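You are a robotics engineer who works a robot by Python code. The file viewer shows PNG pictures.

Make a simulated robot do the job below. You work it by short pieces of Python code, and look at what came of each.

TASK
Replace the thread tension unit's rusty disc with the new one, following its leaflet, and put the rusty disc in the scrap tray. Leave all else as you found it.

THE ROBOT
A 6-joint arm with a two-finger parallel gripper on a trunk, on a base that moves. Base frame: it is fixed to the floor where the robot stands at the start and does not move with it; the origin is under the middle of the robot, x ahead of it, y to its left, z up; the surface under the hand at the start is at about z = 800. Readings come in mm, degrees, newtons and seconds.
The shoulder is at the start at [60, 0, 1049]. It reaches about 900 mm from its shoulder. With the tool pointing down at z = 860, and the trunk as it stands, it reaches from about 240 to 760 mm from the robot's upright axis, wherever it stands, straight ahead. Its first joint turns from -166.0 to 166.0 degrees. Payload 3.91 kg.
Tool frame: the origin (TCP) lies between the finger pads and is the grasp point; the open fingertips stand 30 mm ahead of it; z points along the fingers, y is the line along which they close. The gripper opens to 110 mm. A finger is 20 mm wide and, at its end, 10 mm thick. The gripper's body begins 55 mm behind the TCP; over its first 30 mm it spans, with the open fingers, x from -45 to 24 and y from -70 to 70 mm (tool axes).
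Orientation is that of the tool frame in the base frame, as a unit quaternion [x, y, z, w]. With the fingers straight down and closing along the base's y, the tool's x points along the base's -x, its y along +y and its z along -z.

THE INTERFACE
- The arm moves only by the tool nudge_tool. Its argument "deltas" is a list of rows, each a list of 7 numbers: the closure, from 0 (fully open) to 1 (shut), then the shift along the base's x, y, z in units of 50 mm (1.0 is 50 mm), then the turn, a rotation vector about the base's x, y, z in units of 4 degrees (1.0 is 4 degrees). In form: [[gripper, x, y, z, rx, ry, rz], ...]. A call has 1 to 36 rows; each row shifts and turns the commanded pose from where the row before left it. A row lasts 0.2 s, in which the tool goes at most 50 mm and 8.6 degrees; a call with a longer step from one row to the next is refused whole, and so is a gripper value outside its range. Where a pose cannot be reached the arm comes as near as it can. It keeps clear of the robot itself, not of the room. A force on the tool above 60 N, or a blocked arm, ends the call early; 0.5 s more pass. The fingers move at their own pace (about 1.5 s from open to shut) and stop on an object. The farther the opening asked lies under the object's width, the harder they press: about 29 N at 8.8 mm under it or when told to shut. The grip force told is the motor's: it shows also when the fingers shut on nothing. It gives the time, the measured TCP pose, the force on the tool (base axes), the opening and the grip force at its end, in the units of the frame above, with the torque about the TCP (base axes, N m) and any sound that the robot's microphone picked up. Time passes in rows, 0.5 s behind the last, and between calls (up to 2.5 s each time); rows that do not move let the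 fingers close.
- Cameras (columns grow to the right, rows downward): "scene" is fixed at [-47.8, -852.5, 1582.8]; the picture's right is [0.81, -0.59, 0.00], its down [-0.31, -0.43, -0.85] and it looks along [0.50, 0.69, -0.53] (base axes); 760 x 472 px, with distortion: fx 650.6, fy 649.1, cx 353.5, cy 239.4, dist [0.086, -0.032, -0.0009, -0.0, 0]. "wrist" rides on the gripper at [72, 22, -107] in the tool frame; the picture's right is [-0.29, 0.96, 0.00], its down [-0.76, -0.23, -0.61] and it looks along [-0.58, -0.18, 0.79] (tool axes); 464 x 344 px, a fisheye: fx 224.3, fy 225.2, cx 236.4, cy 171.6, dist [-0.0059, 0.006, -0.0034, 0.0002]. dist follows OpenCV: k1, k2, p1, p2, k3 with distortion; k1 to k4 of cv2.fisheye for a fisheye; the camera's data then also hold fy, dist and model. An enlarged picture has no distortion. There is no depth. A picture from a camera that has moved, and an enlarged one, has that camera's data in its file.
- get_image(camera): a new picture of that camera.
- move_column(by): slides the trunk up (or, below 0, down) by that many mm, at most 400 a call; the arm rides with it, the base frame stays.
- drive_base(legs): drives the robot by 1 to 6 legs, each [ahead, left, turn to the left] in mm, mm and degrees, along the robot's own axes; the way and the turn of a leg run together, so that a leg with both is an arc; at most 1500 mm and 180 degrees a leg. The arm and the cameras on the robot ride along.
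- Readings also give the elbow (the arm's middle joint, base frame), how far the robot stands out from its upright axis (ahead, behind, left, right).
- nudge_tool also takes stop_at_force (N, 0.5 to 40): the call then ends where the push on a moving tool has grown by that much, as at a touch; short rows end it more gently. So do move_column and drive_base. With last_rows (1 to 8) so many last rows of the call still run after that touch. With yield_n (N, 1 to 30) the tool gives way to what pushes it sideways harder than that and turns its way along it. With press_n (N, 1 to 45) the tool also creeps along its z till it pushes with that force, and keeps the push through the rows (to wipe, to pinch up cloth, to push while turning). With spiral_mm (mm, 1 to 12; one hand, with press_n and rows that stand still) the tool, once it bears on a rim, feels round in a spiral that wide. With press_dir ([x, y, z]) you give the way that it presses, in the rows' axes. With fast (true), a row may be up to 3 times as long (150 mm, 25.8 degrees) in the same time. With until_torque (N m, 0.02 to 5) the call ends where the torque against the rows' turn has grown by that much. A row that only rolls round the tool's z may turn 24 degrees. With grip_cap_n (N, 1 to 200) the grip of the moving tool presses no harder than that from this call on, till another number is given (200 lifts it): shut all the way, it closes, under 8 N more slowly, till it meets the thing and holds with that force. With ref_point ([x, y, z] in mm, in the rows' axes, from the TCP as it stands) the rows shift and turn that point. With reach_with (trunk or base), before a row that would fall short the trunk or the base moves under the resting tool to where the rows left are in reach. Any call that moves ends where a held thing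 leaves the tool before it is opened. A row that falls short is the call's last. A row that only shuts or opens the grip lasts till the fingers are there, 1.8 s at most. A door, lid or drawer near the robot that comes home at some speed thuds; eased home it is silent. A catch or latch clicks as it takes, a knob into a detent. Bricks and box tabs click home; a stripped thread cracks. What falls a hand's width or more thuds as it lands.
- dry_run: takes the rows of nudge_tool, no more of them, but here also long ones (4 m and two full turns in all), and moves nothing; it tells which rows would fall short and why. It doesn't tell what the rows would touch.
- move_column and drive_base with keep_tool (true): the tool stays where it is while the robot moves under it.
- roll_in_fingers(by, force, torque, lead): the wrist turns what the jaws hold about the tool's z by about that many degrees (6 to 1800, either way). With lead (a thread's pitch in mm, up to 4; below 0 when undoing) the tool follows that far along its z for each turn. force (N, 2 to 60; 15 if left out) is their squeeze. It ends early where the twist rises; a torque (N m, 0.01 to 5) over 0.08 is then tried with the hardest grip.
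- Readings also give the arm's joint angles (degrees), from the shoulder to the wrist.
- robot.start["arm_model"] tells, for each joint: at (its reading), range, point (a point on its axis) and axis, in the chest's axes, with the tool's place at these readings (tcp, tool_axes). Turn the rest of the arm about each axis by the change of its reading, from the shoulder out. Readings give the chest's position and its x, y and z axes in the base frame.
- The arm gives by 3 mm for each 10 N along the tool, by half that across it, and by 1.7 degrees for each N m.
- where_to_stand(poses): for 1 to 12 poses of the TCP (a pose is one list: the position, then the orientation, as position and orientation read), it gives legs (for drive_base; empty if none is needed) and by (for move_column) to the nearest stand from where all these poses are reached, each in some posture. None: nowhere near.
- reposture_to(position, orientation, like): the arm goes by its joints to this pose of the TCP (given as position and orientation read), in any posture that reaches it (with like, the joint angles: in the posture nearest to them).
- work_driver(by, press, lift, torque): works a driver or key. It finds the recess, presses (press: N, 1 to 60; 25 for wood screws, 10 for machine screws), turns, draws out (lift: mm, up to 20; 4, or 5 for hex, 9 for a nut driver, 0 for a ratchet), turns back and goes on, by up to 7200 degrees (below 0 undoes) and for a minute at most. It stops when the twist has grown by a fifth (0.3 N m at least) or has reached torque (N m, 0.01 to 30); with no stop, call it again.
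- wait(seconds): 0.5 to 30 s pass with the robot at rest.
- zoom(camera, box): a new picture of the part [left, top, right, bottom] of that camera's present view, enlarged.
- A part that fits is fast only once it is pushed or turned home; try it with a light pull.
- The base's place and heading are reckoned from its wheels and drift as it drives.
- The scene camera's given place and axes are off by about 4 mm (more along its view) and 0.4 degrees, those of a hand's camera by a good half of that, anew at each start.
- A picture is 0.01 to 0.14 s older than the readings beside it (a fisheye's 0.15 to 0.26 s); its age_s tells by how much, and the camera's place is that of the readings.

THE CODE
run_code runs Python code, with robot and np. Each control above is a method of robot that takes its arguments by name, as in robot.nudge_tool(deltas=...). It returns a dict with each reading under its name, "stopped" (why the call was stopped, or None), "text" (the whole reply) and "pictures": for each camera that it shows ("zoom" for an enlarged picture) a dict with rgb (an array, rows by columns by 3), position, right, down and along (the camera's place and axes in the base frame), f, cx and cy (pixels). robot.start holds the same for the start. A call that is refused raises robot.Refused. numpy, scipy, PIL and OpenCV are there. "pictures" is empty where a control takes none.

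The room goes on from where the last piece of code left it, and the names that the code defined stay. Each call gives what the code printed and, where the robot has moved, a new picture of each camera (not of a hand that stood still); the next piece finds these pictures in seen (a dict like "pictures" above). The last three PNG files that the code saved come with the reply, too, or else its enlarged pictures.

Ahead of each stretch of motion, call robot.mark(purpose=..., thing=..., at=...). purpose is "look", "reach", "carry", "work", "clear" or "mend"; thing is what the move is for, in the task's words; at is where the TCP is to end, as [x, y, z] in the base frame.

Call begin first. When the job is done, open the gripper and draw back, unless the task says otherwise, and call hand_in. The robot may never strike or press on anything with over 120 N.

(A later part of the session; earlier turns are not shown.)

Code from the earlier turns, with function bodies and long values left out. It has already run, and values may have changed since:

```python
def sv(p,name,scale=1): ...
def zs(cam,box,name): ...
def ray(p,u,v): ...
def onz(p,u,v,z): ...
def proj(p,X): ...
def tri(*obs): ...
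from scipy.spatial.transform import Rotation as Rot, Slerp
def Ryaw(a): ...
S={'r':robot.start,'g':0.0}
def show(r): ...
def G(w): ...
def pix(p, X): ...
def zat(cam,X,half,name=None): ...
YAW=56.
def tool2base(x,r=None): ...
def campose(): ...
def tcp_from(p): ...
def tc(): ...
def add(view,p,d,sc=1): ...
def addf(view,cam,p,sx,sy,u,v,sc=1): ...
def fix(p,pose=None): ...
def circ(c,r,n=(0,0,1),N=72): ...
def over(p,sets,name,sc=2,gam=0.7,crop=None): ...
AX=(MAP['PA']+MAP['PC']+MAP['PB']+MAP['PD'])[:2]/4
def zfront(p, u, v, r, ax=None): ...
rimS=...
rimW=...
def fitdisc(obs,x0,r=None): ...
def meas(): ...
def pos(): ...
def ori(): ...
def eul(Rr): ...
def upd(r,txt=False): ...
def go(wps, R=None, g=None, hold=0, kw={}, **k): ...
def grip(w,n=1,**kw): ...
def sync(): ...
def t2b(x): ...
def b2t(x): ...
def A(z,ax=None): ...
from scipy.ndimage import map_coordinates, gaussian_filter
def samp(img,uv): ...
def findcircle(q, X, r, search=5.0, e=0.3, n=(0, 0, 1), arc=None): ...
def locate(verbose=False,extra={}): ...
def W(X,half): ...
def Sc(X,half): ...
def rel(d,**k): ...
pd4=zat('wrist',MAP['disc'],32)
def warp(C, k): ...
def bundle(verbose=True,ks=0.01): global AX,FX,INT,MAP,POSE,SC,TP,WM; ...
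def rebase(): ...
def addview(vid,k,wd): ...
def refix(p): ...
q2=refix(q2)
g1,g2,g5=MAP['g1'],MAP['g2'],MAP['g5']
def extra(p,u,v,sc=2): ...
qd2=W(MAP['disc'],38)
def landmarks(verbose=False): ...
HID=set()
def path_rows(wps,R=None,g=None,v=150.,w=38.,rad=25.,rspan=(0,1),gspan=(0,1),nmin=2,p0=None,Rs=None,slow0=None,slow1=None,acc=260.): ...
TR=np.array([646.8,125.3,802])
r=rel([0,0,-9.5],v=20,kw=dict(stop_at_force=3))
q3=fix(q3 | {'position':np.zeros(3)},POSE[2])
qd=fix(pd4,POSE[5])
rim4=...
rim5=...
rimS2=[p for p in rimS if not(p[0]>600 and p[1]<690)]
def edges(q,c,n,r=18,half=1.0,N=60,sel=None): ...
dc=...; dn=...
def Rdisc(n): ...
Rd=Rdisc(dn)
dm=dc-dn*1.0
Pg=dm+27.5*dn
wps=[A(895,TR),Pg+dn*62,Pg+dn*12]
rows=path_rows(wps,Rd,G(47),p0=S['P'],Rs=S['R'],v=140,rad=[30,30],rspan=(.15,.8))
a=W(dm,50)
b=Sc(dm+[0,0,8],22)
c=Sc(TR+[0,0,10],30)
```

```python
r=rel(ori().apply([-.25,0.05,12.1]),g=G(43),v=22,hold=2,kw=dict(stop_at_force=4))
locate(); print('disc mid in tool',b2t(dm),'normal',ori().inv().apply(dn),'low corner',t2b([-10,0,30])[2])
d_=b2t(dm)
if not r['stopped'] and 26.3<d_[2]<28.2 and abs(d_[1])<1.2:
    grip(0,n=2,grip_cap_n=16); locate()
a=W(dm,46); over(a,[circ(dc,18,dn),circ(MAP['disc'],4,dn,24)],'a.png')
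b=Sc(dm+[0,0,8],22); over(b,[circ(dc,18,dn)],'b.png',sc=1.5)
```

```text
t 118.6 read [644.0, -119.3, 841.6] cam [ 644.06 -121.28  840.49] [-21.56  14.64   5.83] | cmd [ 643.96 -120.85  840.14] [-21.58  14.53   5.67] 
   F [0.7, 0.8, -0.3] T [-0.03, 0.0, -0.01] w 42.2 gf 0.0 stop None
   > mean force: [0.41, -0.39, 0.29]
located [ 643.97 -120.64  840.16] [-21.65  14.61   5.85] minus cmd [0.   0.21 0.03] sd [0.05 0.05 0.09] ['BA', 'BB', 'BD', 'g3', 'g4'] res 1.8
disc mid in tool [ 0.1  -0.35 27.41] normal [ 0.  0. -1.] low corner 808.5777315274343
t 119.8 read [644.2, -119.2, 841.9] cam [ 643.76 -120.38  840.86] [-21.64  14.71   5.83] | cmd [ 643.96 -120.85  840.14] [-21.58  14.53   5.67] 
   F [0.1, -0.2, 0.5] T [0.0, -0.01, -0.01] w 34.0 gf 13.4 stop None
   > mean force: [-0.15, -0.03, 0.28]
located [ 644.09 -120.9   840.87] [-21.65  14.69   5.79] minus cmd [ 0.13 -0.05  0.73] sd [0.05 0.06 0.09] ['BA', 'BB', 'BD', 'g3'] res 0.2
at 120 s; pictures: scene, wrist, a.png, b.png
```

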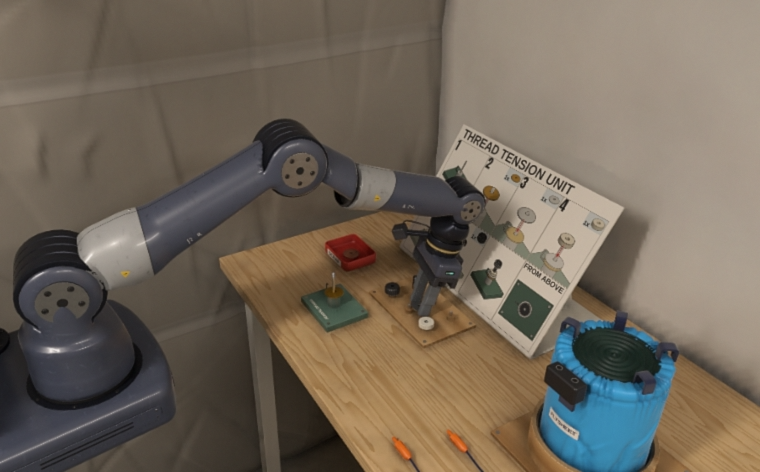

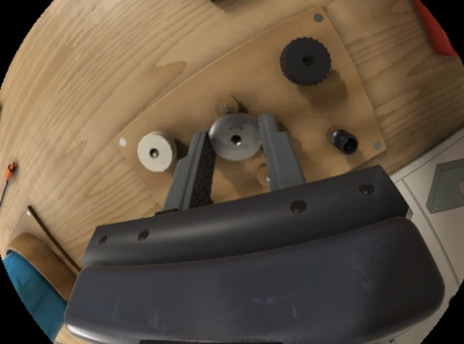

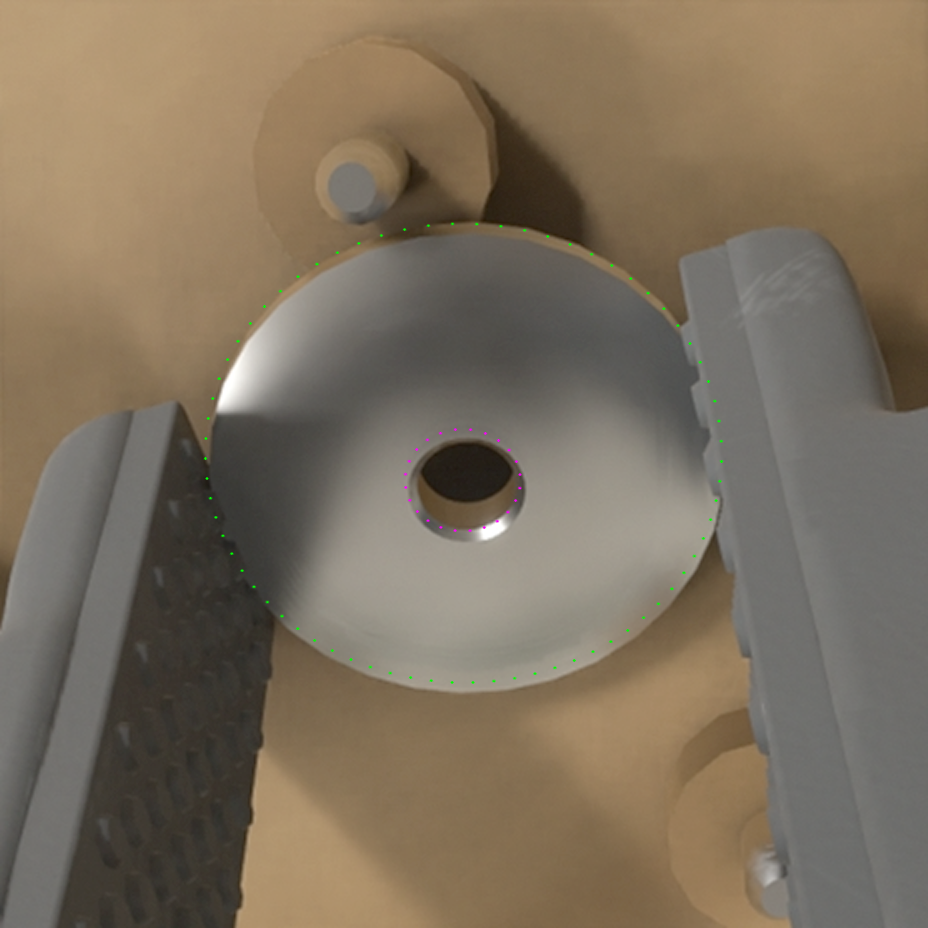

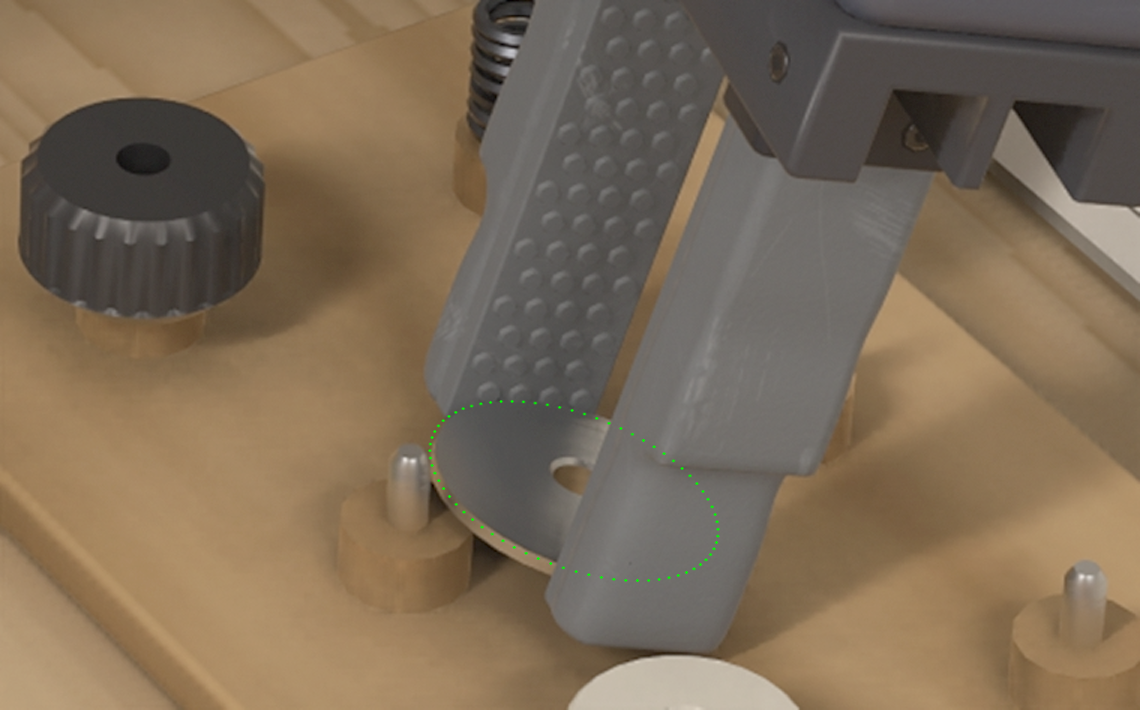

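```python
robot.mark(purpose='carry',thing='new disc, onto the stud',at=[509.3,-14.8,874])
go([S['P']+dn*50,A(950,AX*.55+Pg[:2]*.45),A(950),A(922)],Ryaw(YAW),v=120,rad=[28,35,20],rspan=(.1,.88),hold=2,slow0=(12,40),slow1=(10,35))
locate()
a=W(t2b([0,0,27]),44); b=Sc(A(888),16)
nz=-ori().apply([0,0,1]); c0=t2b([0,0,26.4])
over(a,[circ(c0,18,nz),circ(c0+1.55*nz,4,nz,24),circ(MAP['stud'],2,N=16)],'a.png')
over(b,[circ(c0,18,nz),circ(c0+1.55*nz,4,nz,24),circ(MAP['stud'],2,N=16)],'b.png')
print('disc bottom - stud',t2b([0,0,30])-MAP['stud'])
```

```text
t 123.6 read [509.7, -14.5, 922.2] cam [509.5  -14.76 922.6 ] [56.13  0.04 -0.06] | cmd [509.33 -14.76 922.  ] [56.  0. -0.] 
   F [-0.9, 0.5, -0.7] T [0.01, 0.03, 0.0] w 34.0 gf 13.8 stop None
   > mean force: [0.2, -0.04, -0.28]
located [509.03 -14.47 922.15] [56.1   0.08 -0.02] minus cmd [-0.31  0.29  0.15] sd [0.11 0.13 0.16] ['PA', 'PB', 'PC', 'BA', 'BB', 'BC', 'BD'] res 0.9
disc bottom - stud [-0.33  0.28  4.92]
at 124 s; pictures: scene, wrist, a.png, b.png
```

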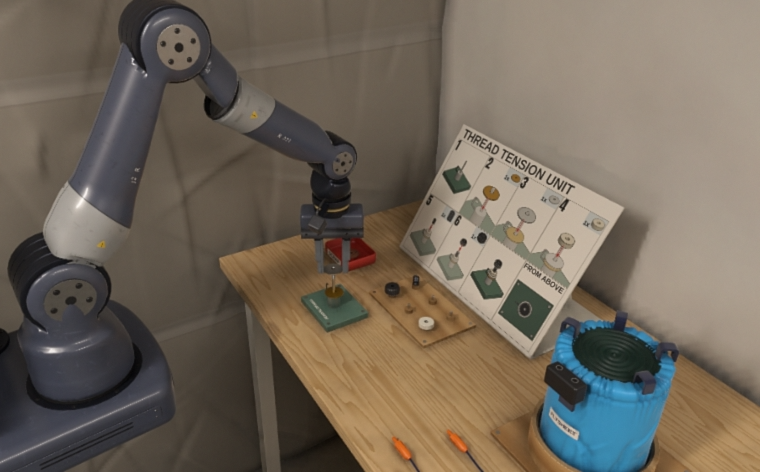

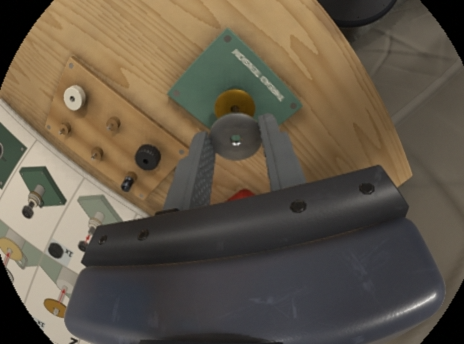

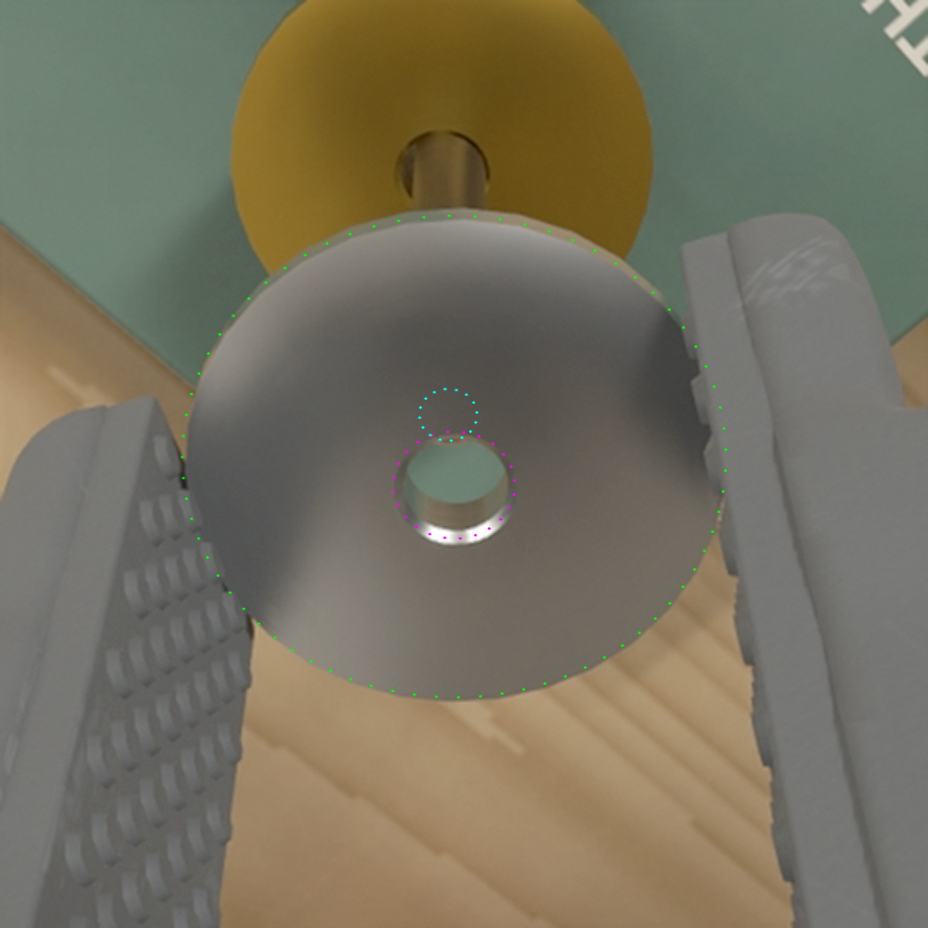

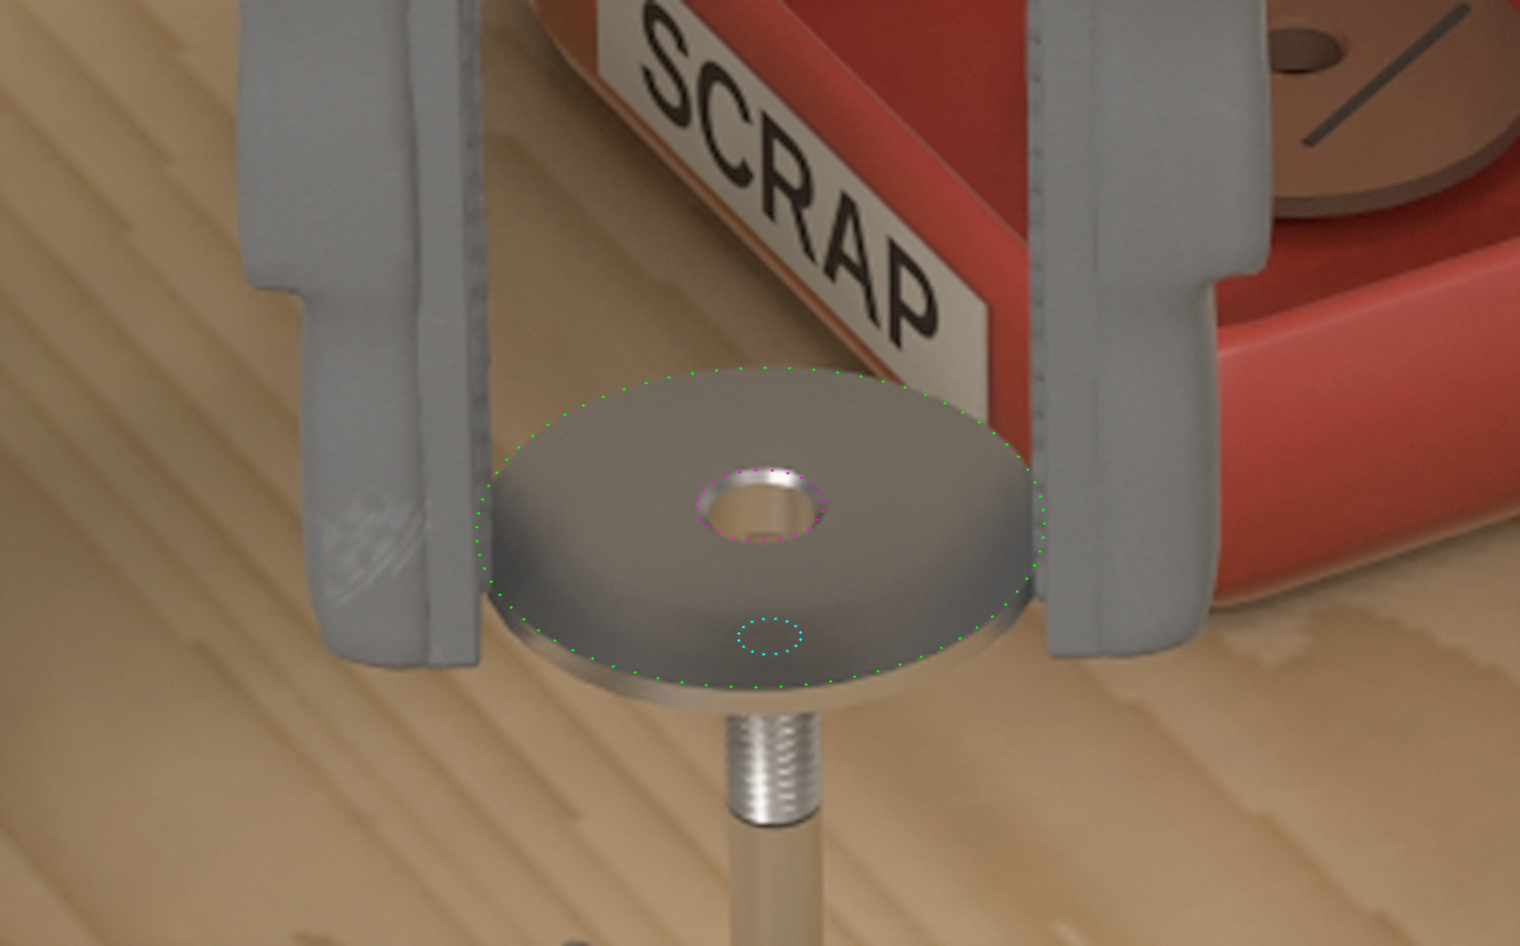

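```python
P=S['P'].copy(); dT=np.array([-.5,0,27.6])
r=go([P+[0,-.65,-2.5],P+[-.2,-.7,-48.1]],v=24,rad=2,hold=2,slow0=(10,14),kw=dict(stop_at_force=4))
locate(); print('disc mid',t2b(dT)-A(846.25))
a=W(t2b([0,0,27]),44); b=Sc(t2b([0,0,24]),18)
over(a,[circ(A(847.3),18),circ(MAP['stud'],2,N=16)],'a.png')
over(b,[circ(A(847.3),18)],'b.png',sc=1.5)
```

```text
t 126.8 read [509.9, -13.0, 875.1] cam [509.99 -15.69 874.74] [56.09  0.12 -0.16] | cmd [509.13 -15.46 873.9 ] [56.  0. -0.] 
   F [-1.3, -1.6, 1.8] T [-0.04, 0.02, 0.0] w 34.0 gf 14.3 stop None
   > mean force: [-1.39, -0.76, 1.63]
located [509.51 -14.65 874.57] [56.07  0.13 -0.16] minus cmd [0.37 0.81 0.67] sd [0.11 0.09 0.12] ['PA', 'PB', 'PC', 'BB'] res 0.7
disc mid [0.39 0.45 0.72]
at 127 s; pictures: scene, wrist, a.png, b.png
```

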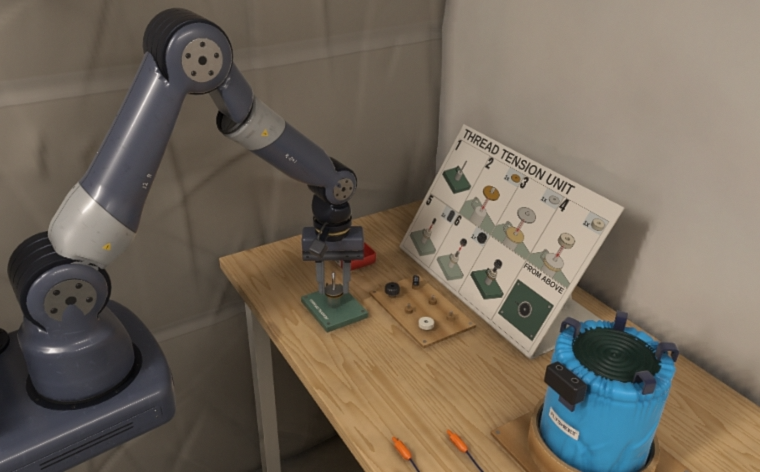

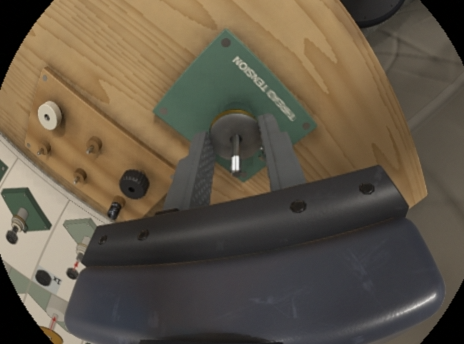

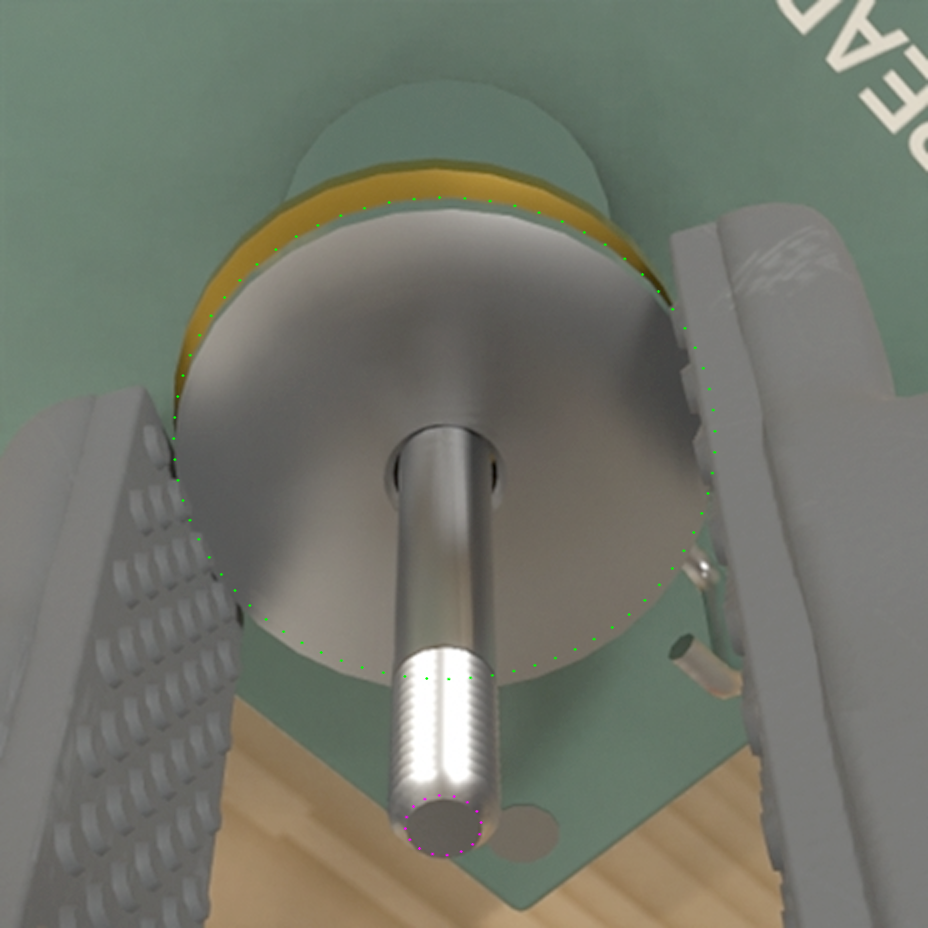

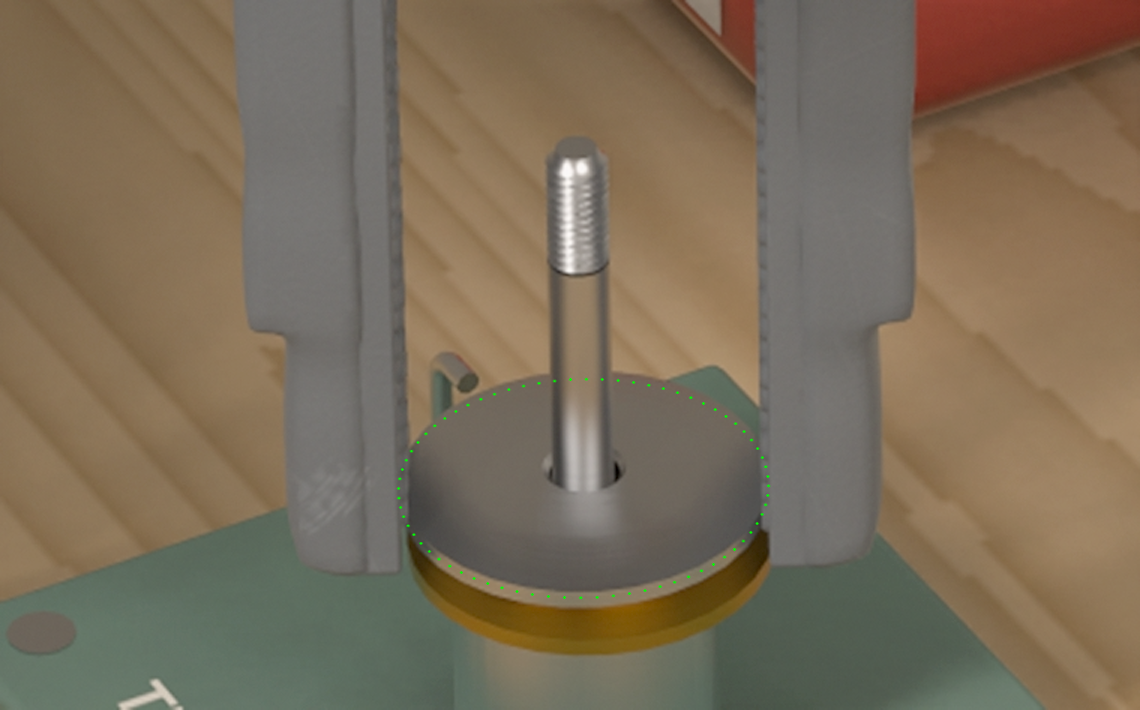

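```python
q=Sc(A(822,g5),16); cc=findcircle(q,A(823.8,g5),13.45,search=2,e=.25); print(cc[0]-g5,cc[1:])
q=W(A(822,g5),30); cc=findcircle(q,A(823.8,g5),13.45,search=2,e=.25); print(cc[0]-g5,cc[1:])
robot.mark(purpose='clear',thing='new disc',at=[509.3,-14.8,930])
grip(46)
robot.mark(purpose='reach',thing='white spacer',at=[610.6,-168.6,846.3])
tg=g5+[-1.5,.6,0]
go([A(948,S['P']),A(935,(AX*.3+tg[:2]*.7)),A(892,tg),A(848.5,tg)],g=G(40),v=135,rad=[24,35,26],hold=2,gspan=(.4,.7),slow1=(10,45))
locate()
a=W(A(822,g5),42); cc=findcircle(a,A(823.8,g5),13.45,search=2,e=.25); print(cc[0]-g5,cc[1:],b2t(cc[0])); spc=cc[0]
over(a,[circ(cc[0],13.45),circ(g5,1.5,N=12)],'a.png')
b=Sc(A(852),18); over(b,[circ(A(847.3),18)],'b.png',sc=1.5)
```

```text
[-1.11  0.17 -0.97] (np.float64(13.391788650433009), 0.7291666666666666, 27.603483694828675)
[-1.09 -0.02 -0.97] (np.float64(13.520020329316912), 0.5416666666666666, 37.630052689780754)
t 127.5 read [509.2, -13.1, 875.2] cam [510.9  -13.85 874.36] [56.05  0.19 -0.07] | cmd [509.13 -15.46 873.9 ] [56.  0. -0.] 
   F [-0.4, 0.0, 0.1] T [-0.03, 0.01, -0.02] w 46.4 gf 0.0 stop None
   > mean force: [-0.54, -0.66, 0.65]
t 131.1 read [608.4, -167.2, 848.8] cam [ 610.8  -167.93  848.98] [56.08  0.01 -0.13] | cmd [ 609.96 -168.19  848.5 ] [56.  0. -0.] 
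   F [0.1, 0.6, 0.1] T [0.03, -0.02, 0.0] w 40.2 gf 0.1 stop None
   > mean force: [0.52, 0.15, -0.08]
located [ 610.51 -167.93  849.18] [56.06  0.02 -0.08] minus cmd [0.55 0.27 0.68] sd [0.08 0.08 0.11] ['PB', 'PC', 'BB', 'BC'] res 1.1
[-0.91  0.09 -0.97] (np.float64(13.391529185688187), 0.8333333333333334, 62.3342662804548) [ 0.59 -0.45 25.38]
at 131 s; pictures: scene, wrist, a.png, b.png
```

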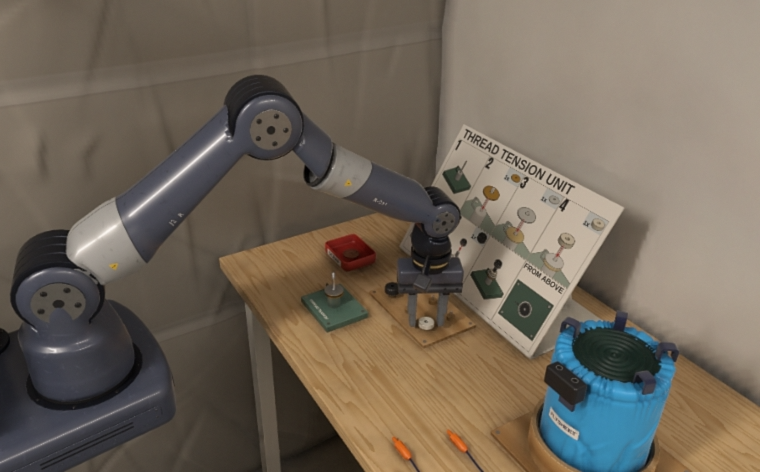

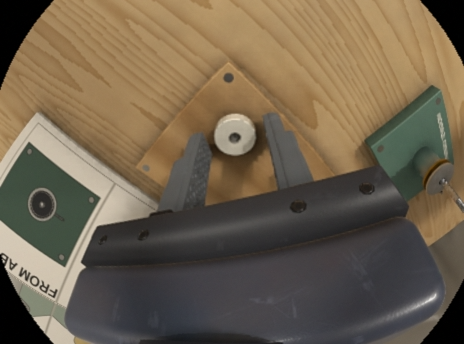

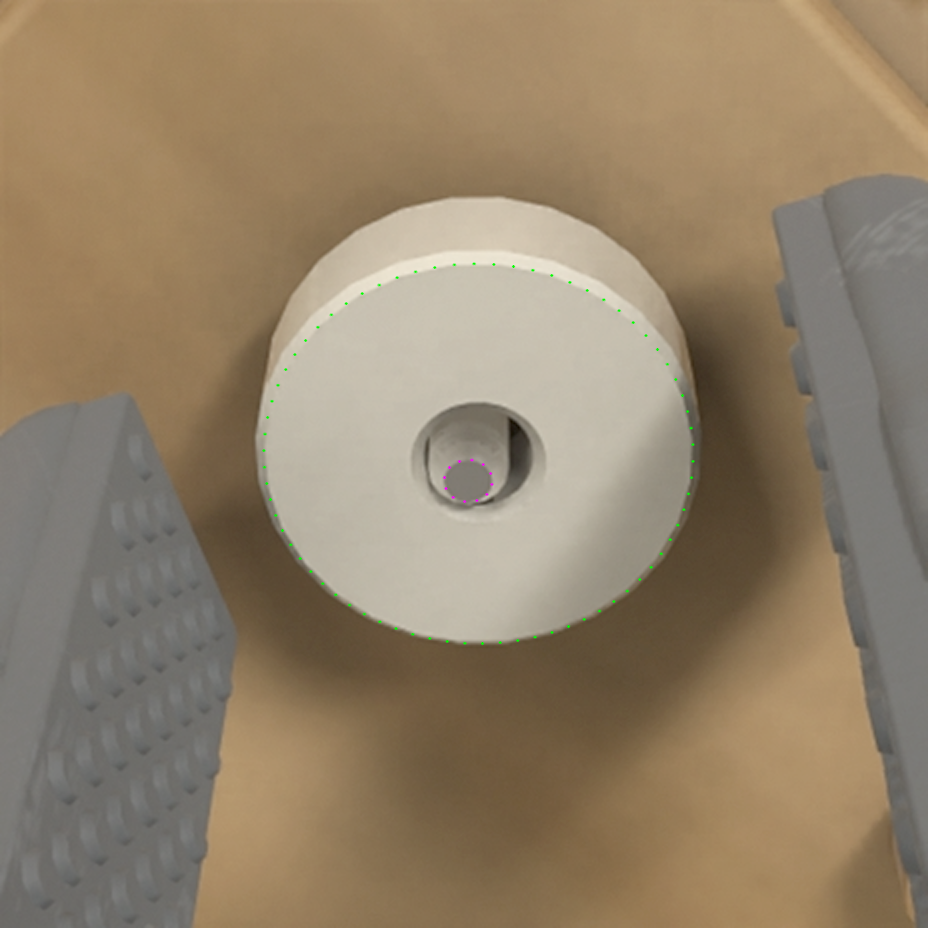

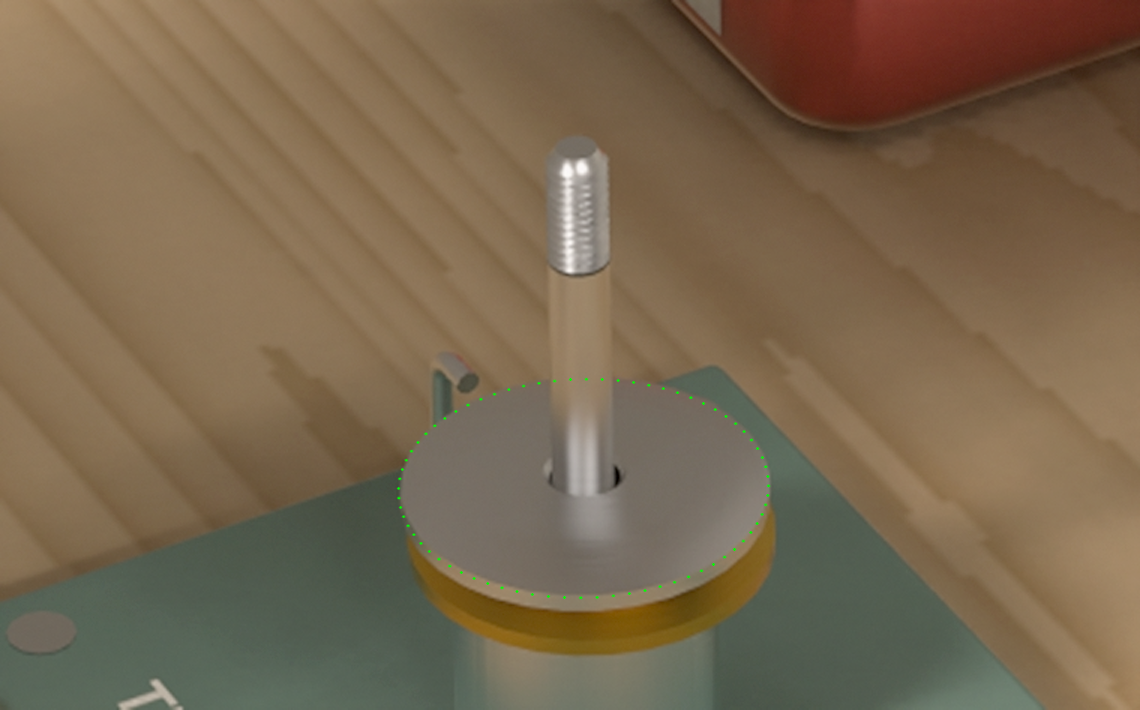

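```python
rel([.25,-.7,-3.0],g=G(35))
r=grip(0,n=2,grip_cap_n=14); locate(); Zsp=pos()[2]-814.8; print(Zsp)
def spacer_in_hand():
    a=W(t2b([0,0,24]),42); cc=findcircle(a,t2b([0,0,Zsp-9]),13.4,search=2,e=.25,n=-ori().apply([0,0,1]),arc=lambda U:np.abs(U@ori().apply([1,0,0]))>.6); print(b2t(cc[0]),cc[1:]); return a,b2t(cc[0])+[0,0,9]
a,spT=spacer_in_hand()
assert 25<r['gripper_width']<30 and 30.3<Zsp<33
robot.mark(purpose='carry',thing='white spacer, onto the stud',at=[509.3,-14.8,880.3])
tgt=MAP['stud']-Ryaw(YAW).apply(spT)+[-.1,-.6,0]
go([A(902,S['P']),A(948,AX*.55+g5[:2]*.45),A(948,tgt),A(tgt[2]+4.5,tgt)],v=130,rad=[30,35,20],hold=2,slow0=(14,35),slow1=(10,35))
locate(); a,spT=spacer_in_hand()
over(a,[circ(t2b(spT-[0,0,9]),13.4)],'a.png')
b=Sc(A(888),16); over(b,[circ(t2b(spT-[0,0,9]),13.4),circ(MAP['stud'],2,N=16)],'b.png',sc=1.5)
print('spacer bottom - stud',t2b(spT)-MAP['stud'])
```

```text
t 131.6 read [610.5, -168.5, 845.7] cam [ 612.18 -168.28  846.73] [56.05  0.2  -0.08] | cmd [ 610.21 -168.89  845.5 ] [56.  0. -0.] 
   F [-0.5, -1.1, -0.4] T [-0.03, -0.01, 0.02] w 35.3 gf 0.0 stop None
t 132.6 read [611.5, -168.0, 846.1] cam [ 611.43 -169.9   845.13] [56.07  0.32 -0.05] | cmd [ 610.21 -168.89  845.5 ] [56.  0. -0.] 
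   F [-0.4, -0.1, -0.6] T [0.03, 0.02, -0.02] w 26.8 gf 13.0 stop None
   > mean force: [-0.12, -0.02, -0.03]
located [ 611.05 -169.24  846.06] [56.05  0.25 -0.07] minus cmd [ 0.84 -0.34  0.56] sd [0.07 0.07 0.1 ] ['PB', 'PC', 'BB', 'BC'] res 0.6
31.25636987133953
[-0.49 -0.09 22.26] (np.float64(13.495783439365075), 0.8928571428571429, 62.96425058261067)
t 136.3 read [510.5, -17.0, 923.6] cam [510.02 -16.28 923.14] [56.08  0.38 -0.1 ] | cmd [508.87 -15.71 922.99] [56.  0. -0.] 
   F [0.1, 0.6, 0.6] T [0.01, 0.02, -0.03] w 26.8 gf 13.1 stop None
   > mean force: [0.01, -0.09, -0.19]
located [509.2  -16.31 924.14] [56.08  0.35 -0.09] minus cmd [ 0.33 -0.6   1.16] sd [0.12 0.15 0.17] ['PA', 'PB', 'PC', 'BA', 'BB', 'BD'] res 1.0
[-0.4  -0.1  22.26] (np.float64(13.419527839015206), 0.75, 33.66400732277552)
spacer bottom - stud [ 0.   -1.34  5.65]
at 136 s; pictures: scene, wrist, a.png, b.png
```

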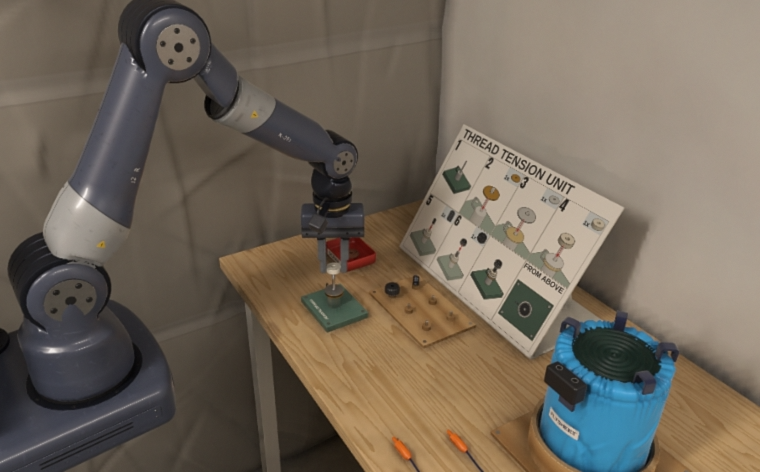

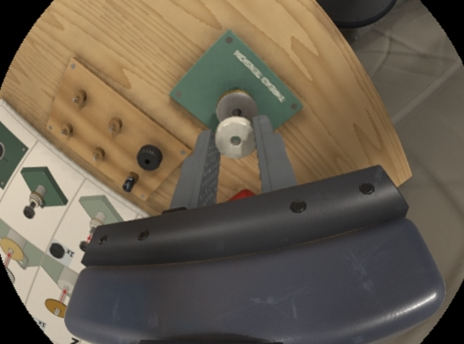

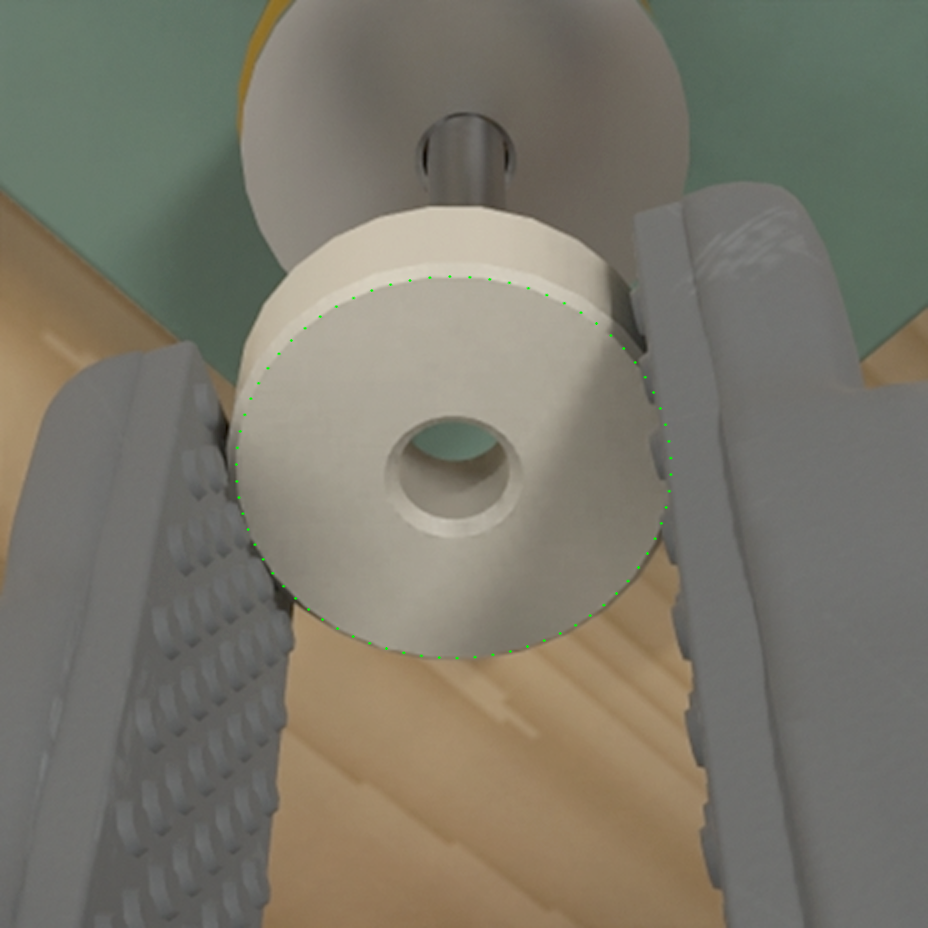

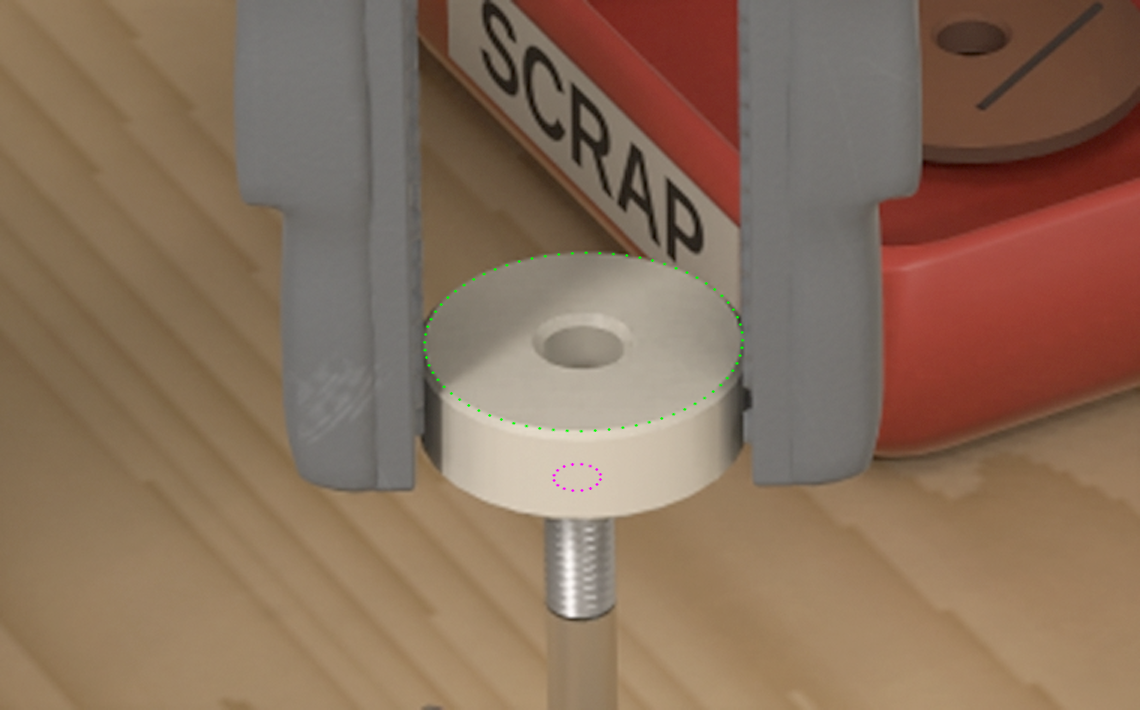

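```python
P=S['P'].copy()
r=go([P+[0,.9,-2.5],P+[0,.5,-43.6]],v=24,rad=2,hold=2,slow0=(10,14),kw=dict(stop_at_force=4))
locate(); print('spacer bottom',t2b(spT)-A(848.8))
b=Sc(t2b([0,0,24]),18); over(b,[circ(A(857.8),13.4)],'b.png',sc=1.5)
c=W(A(826,g2),24); over(c,[circ(A(833.8,g2),6.5),circ(A(814.8,g2),8)],'c.png',sc=1.5)
```

```text
t 139.6 read [510.2, -13.1, 879.3] cam [509.33 -14.52 878.69] [56.08  0.26 -0.17] | cmd [508.87 -15.21 879.39] [56.  0. -0.] 
   F [-0.1, 0.8, 1.1] T [0.0, 0.0, 0.01] w 26.8 gf 13.4 stop stopped in row 14: the force on the tool changed by as much as was asked; the commanded pose now lies on the row's line, as far along as the tool got
   > mean force: [-0.08, -0.1, 0.81]
   > stopped in row 14: the force on the tool changed by as much as was asked; the commanded pose now lies on the row's line, as far along as the tool got
located [508.97 -14.22 879.79] [56.05  0.24 -0.16] minus cmd [0.1  0.99 0.4 ] sd [0.09 0.08 0.11] ['PA', 'PB', 'PC', 'PD', 'BA', 'BB'] res 1.0
spacer bottom [-0.19  0.72 -0.27]
at 140 s; pictures: scene, wrist, b.png, c.png
```

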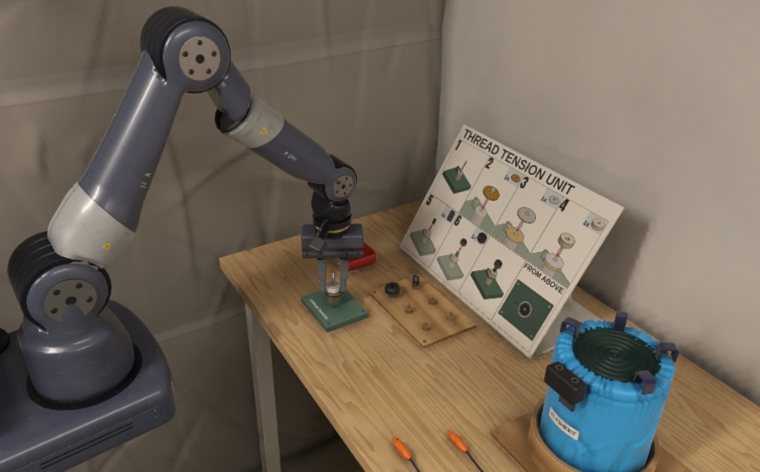

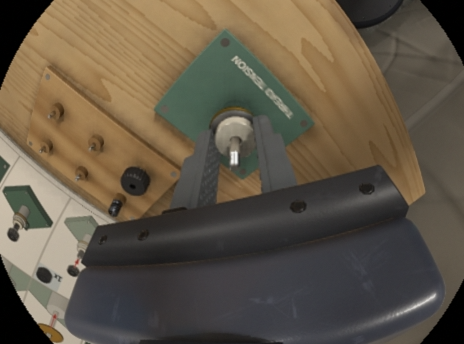

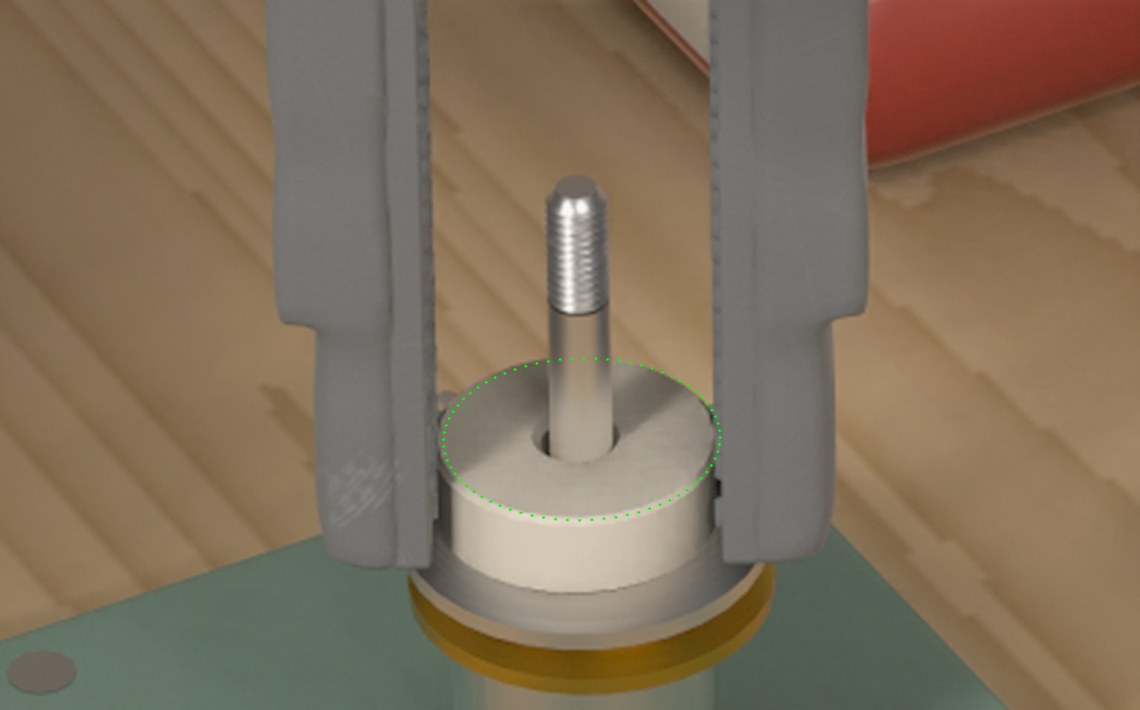

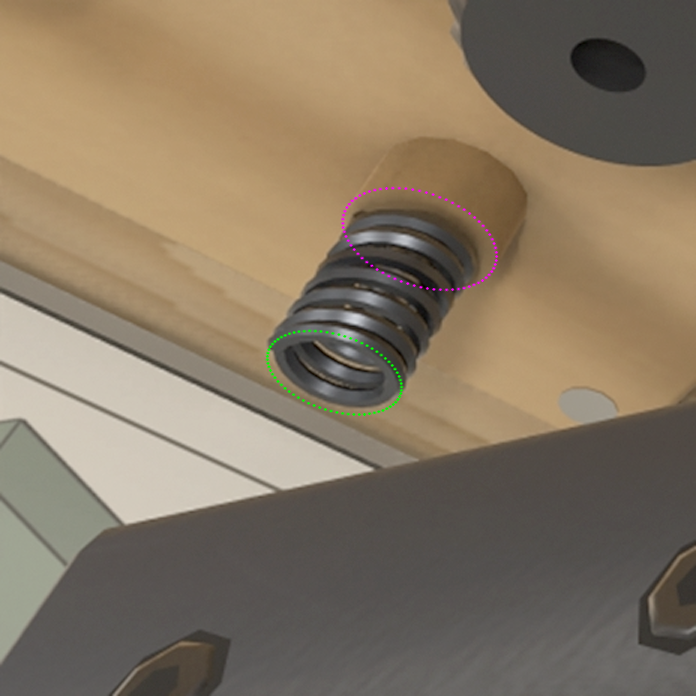

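```python
HID.discard('g5')
robot.mark(purpose='clear',thing='white spacer',at=[509.3,-14.8,930])
grip(39)
robot.mark(purpose='reach',thing='spring',at=[678.6,-59.2,848])
tg=g2+[-.7,-.2,0]
go([A(948,S['P']),A(935,(AX*.3+tg[:2]*.7)),A(895,tg),A(848.3,tg)],g=G(25),v=135,rad=[24,35,24],hold=2,gspan=(.3,.7),slow1=(10,45))
locate(); print(b2t(A(825,g2)))
a=W(A(826,g2),36); over(a,[circ(A(833.3,g2),6.5)],'a.png')
b=Sc(A(858),18); over(b,[circ(A(857.8),13.4),circ(A(847.3),18)],'b.png',sc=1.2)
```

```text
t 140.2 read [510.3, -13.6, 879.7] cam [509.42 -14.96 879.11] [56.08  0.32 -0.2 ] | cmd [508.87 -15.21 879.39] [56.  0. -0.] 
   F [0.0, 0.0, 0.8] T [0.01, 0.02, -0.01] w 39.0 gf 0.0 stop None
   > mean force: [-0.2, -0.03, 0.55]
t 143.7 read [679.8, -58.3, 848.4] cam [679.65 -59.11 847.07] [56.14  0.28  0.07] | cmd [678.07 -59.15 848.3 ] [56.  0. -0.] 
   F [0.3, 0.5, 0.1] T [-0.01, 0.0, -0.01] w 25.4 gf 0.0 stop None
   > mean force: [-0.55, 0.25, -0.16]
located [678.58 -58.83 848.28] [56.07  0.26  0.03] minus cmd [ 0.51  0.32 -0.02] sd [0.05 0.05 0.07] ['PD', 'BA', 'BD', 'g3', 'g4', 'g6'] res 1.6
[-0.05 -0.32 23.27]
at 144 s; pictures: scene, wrist, a.png, b.png
```

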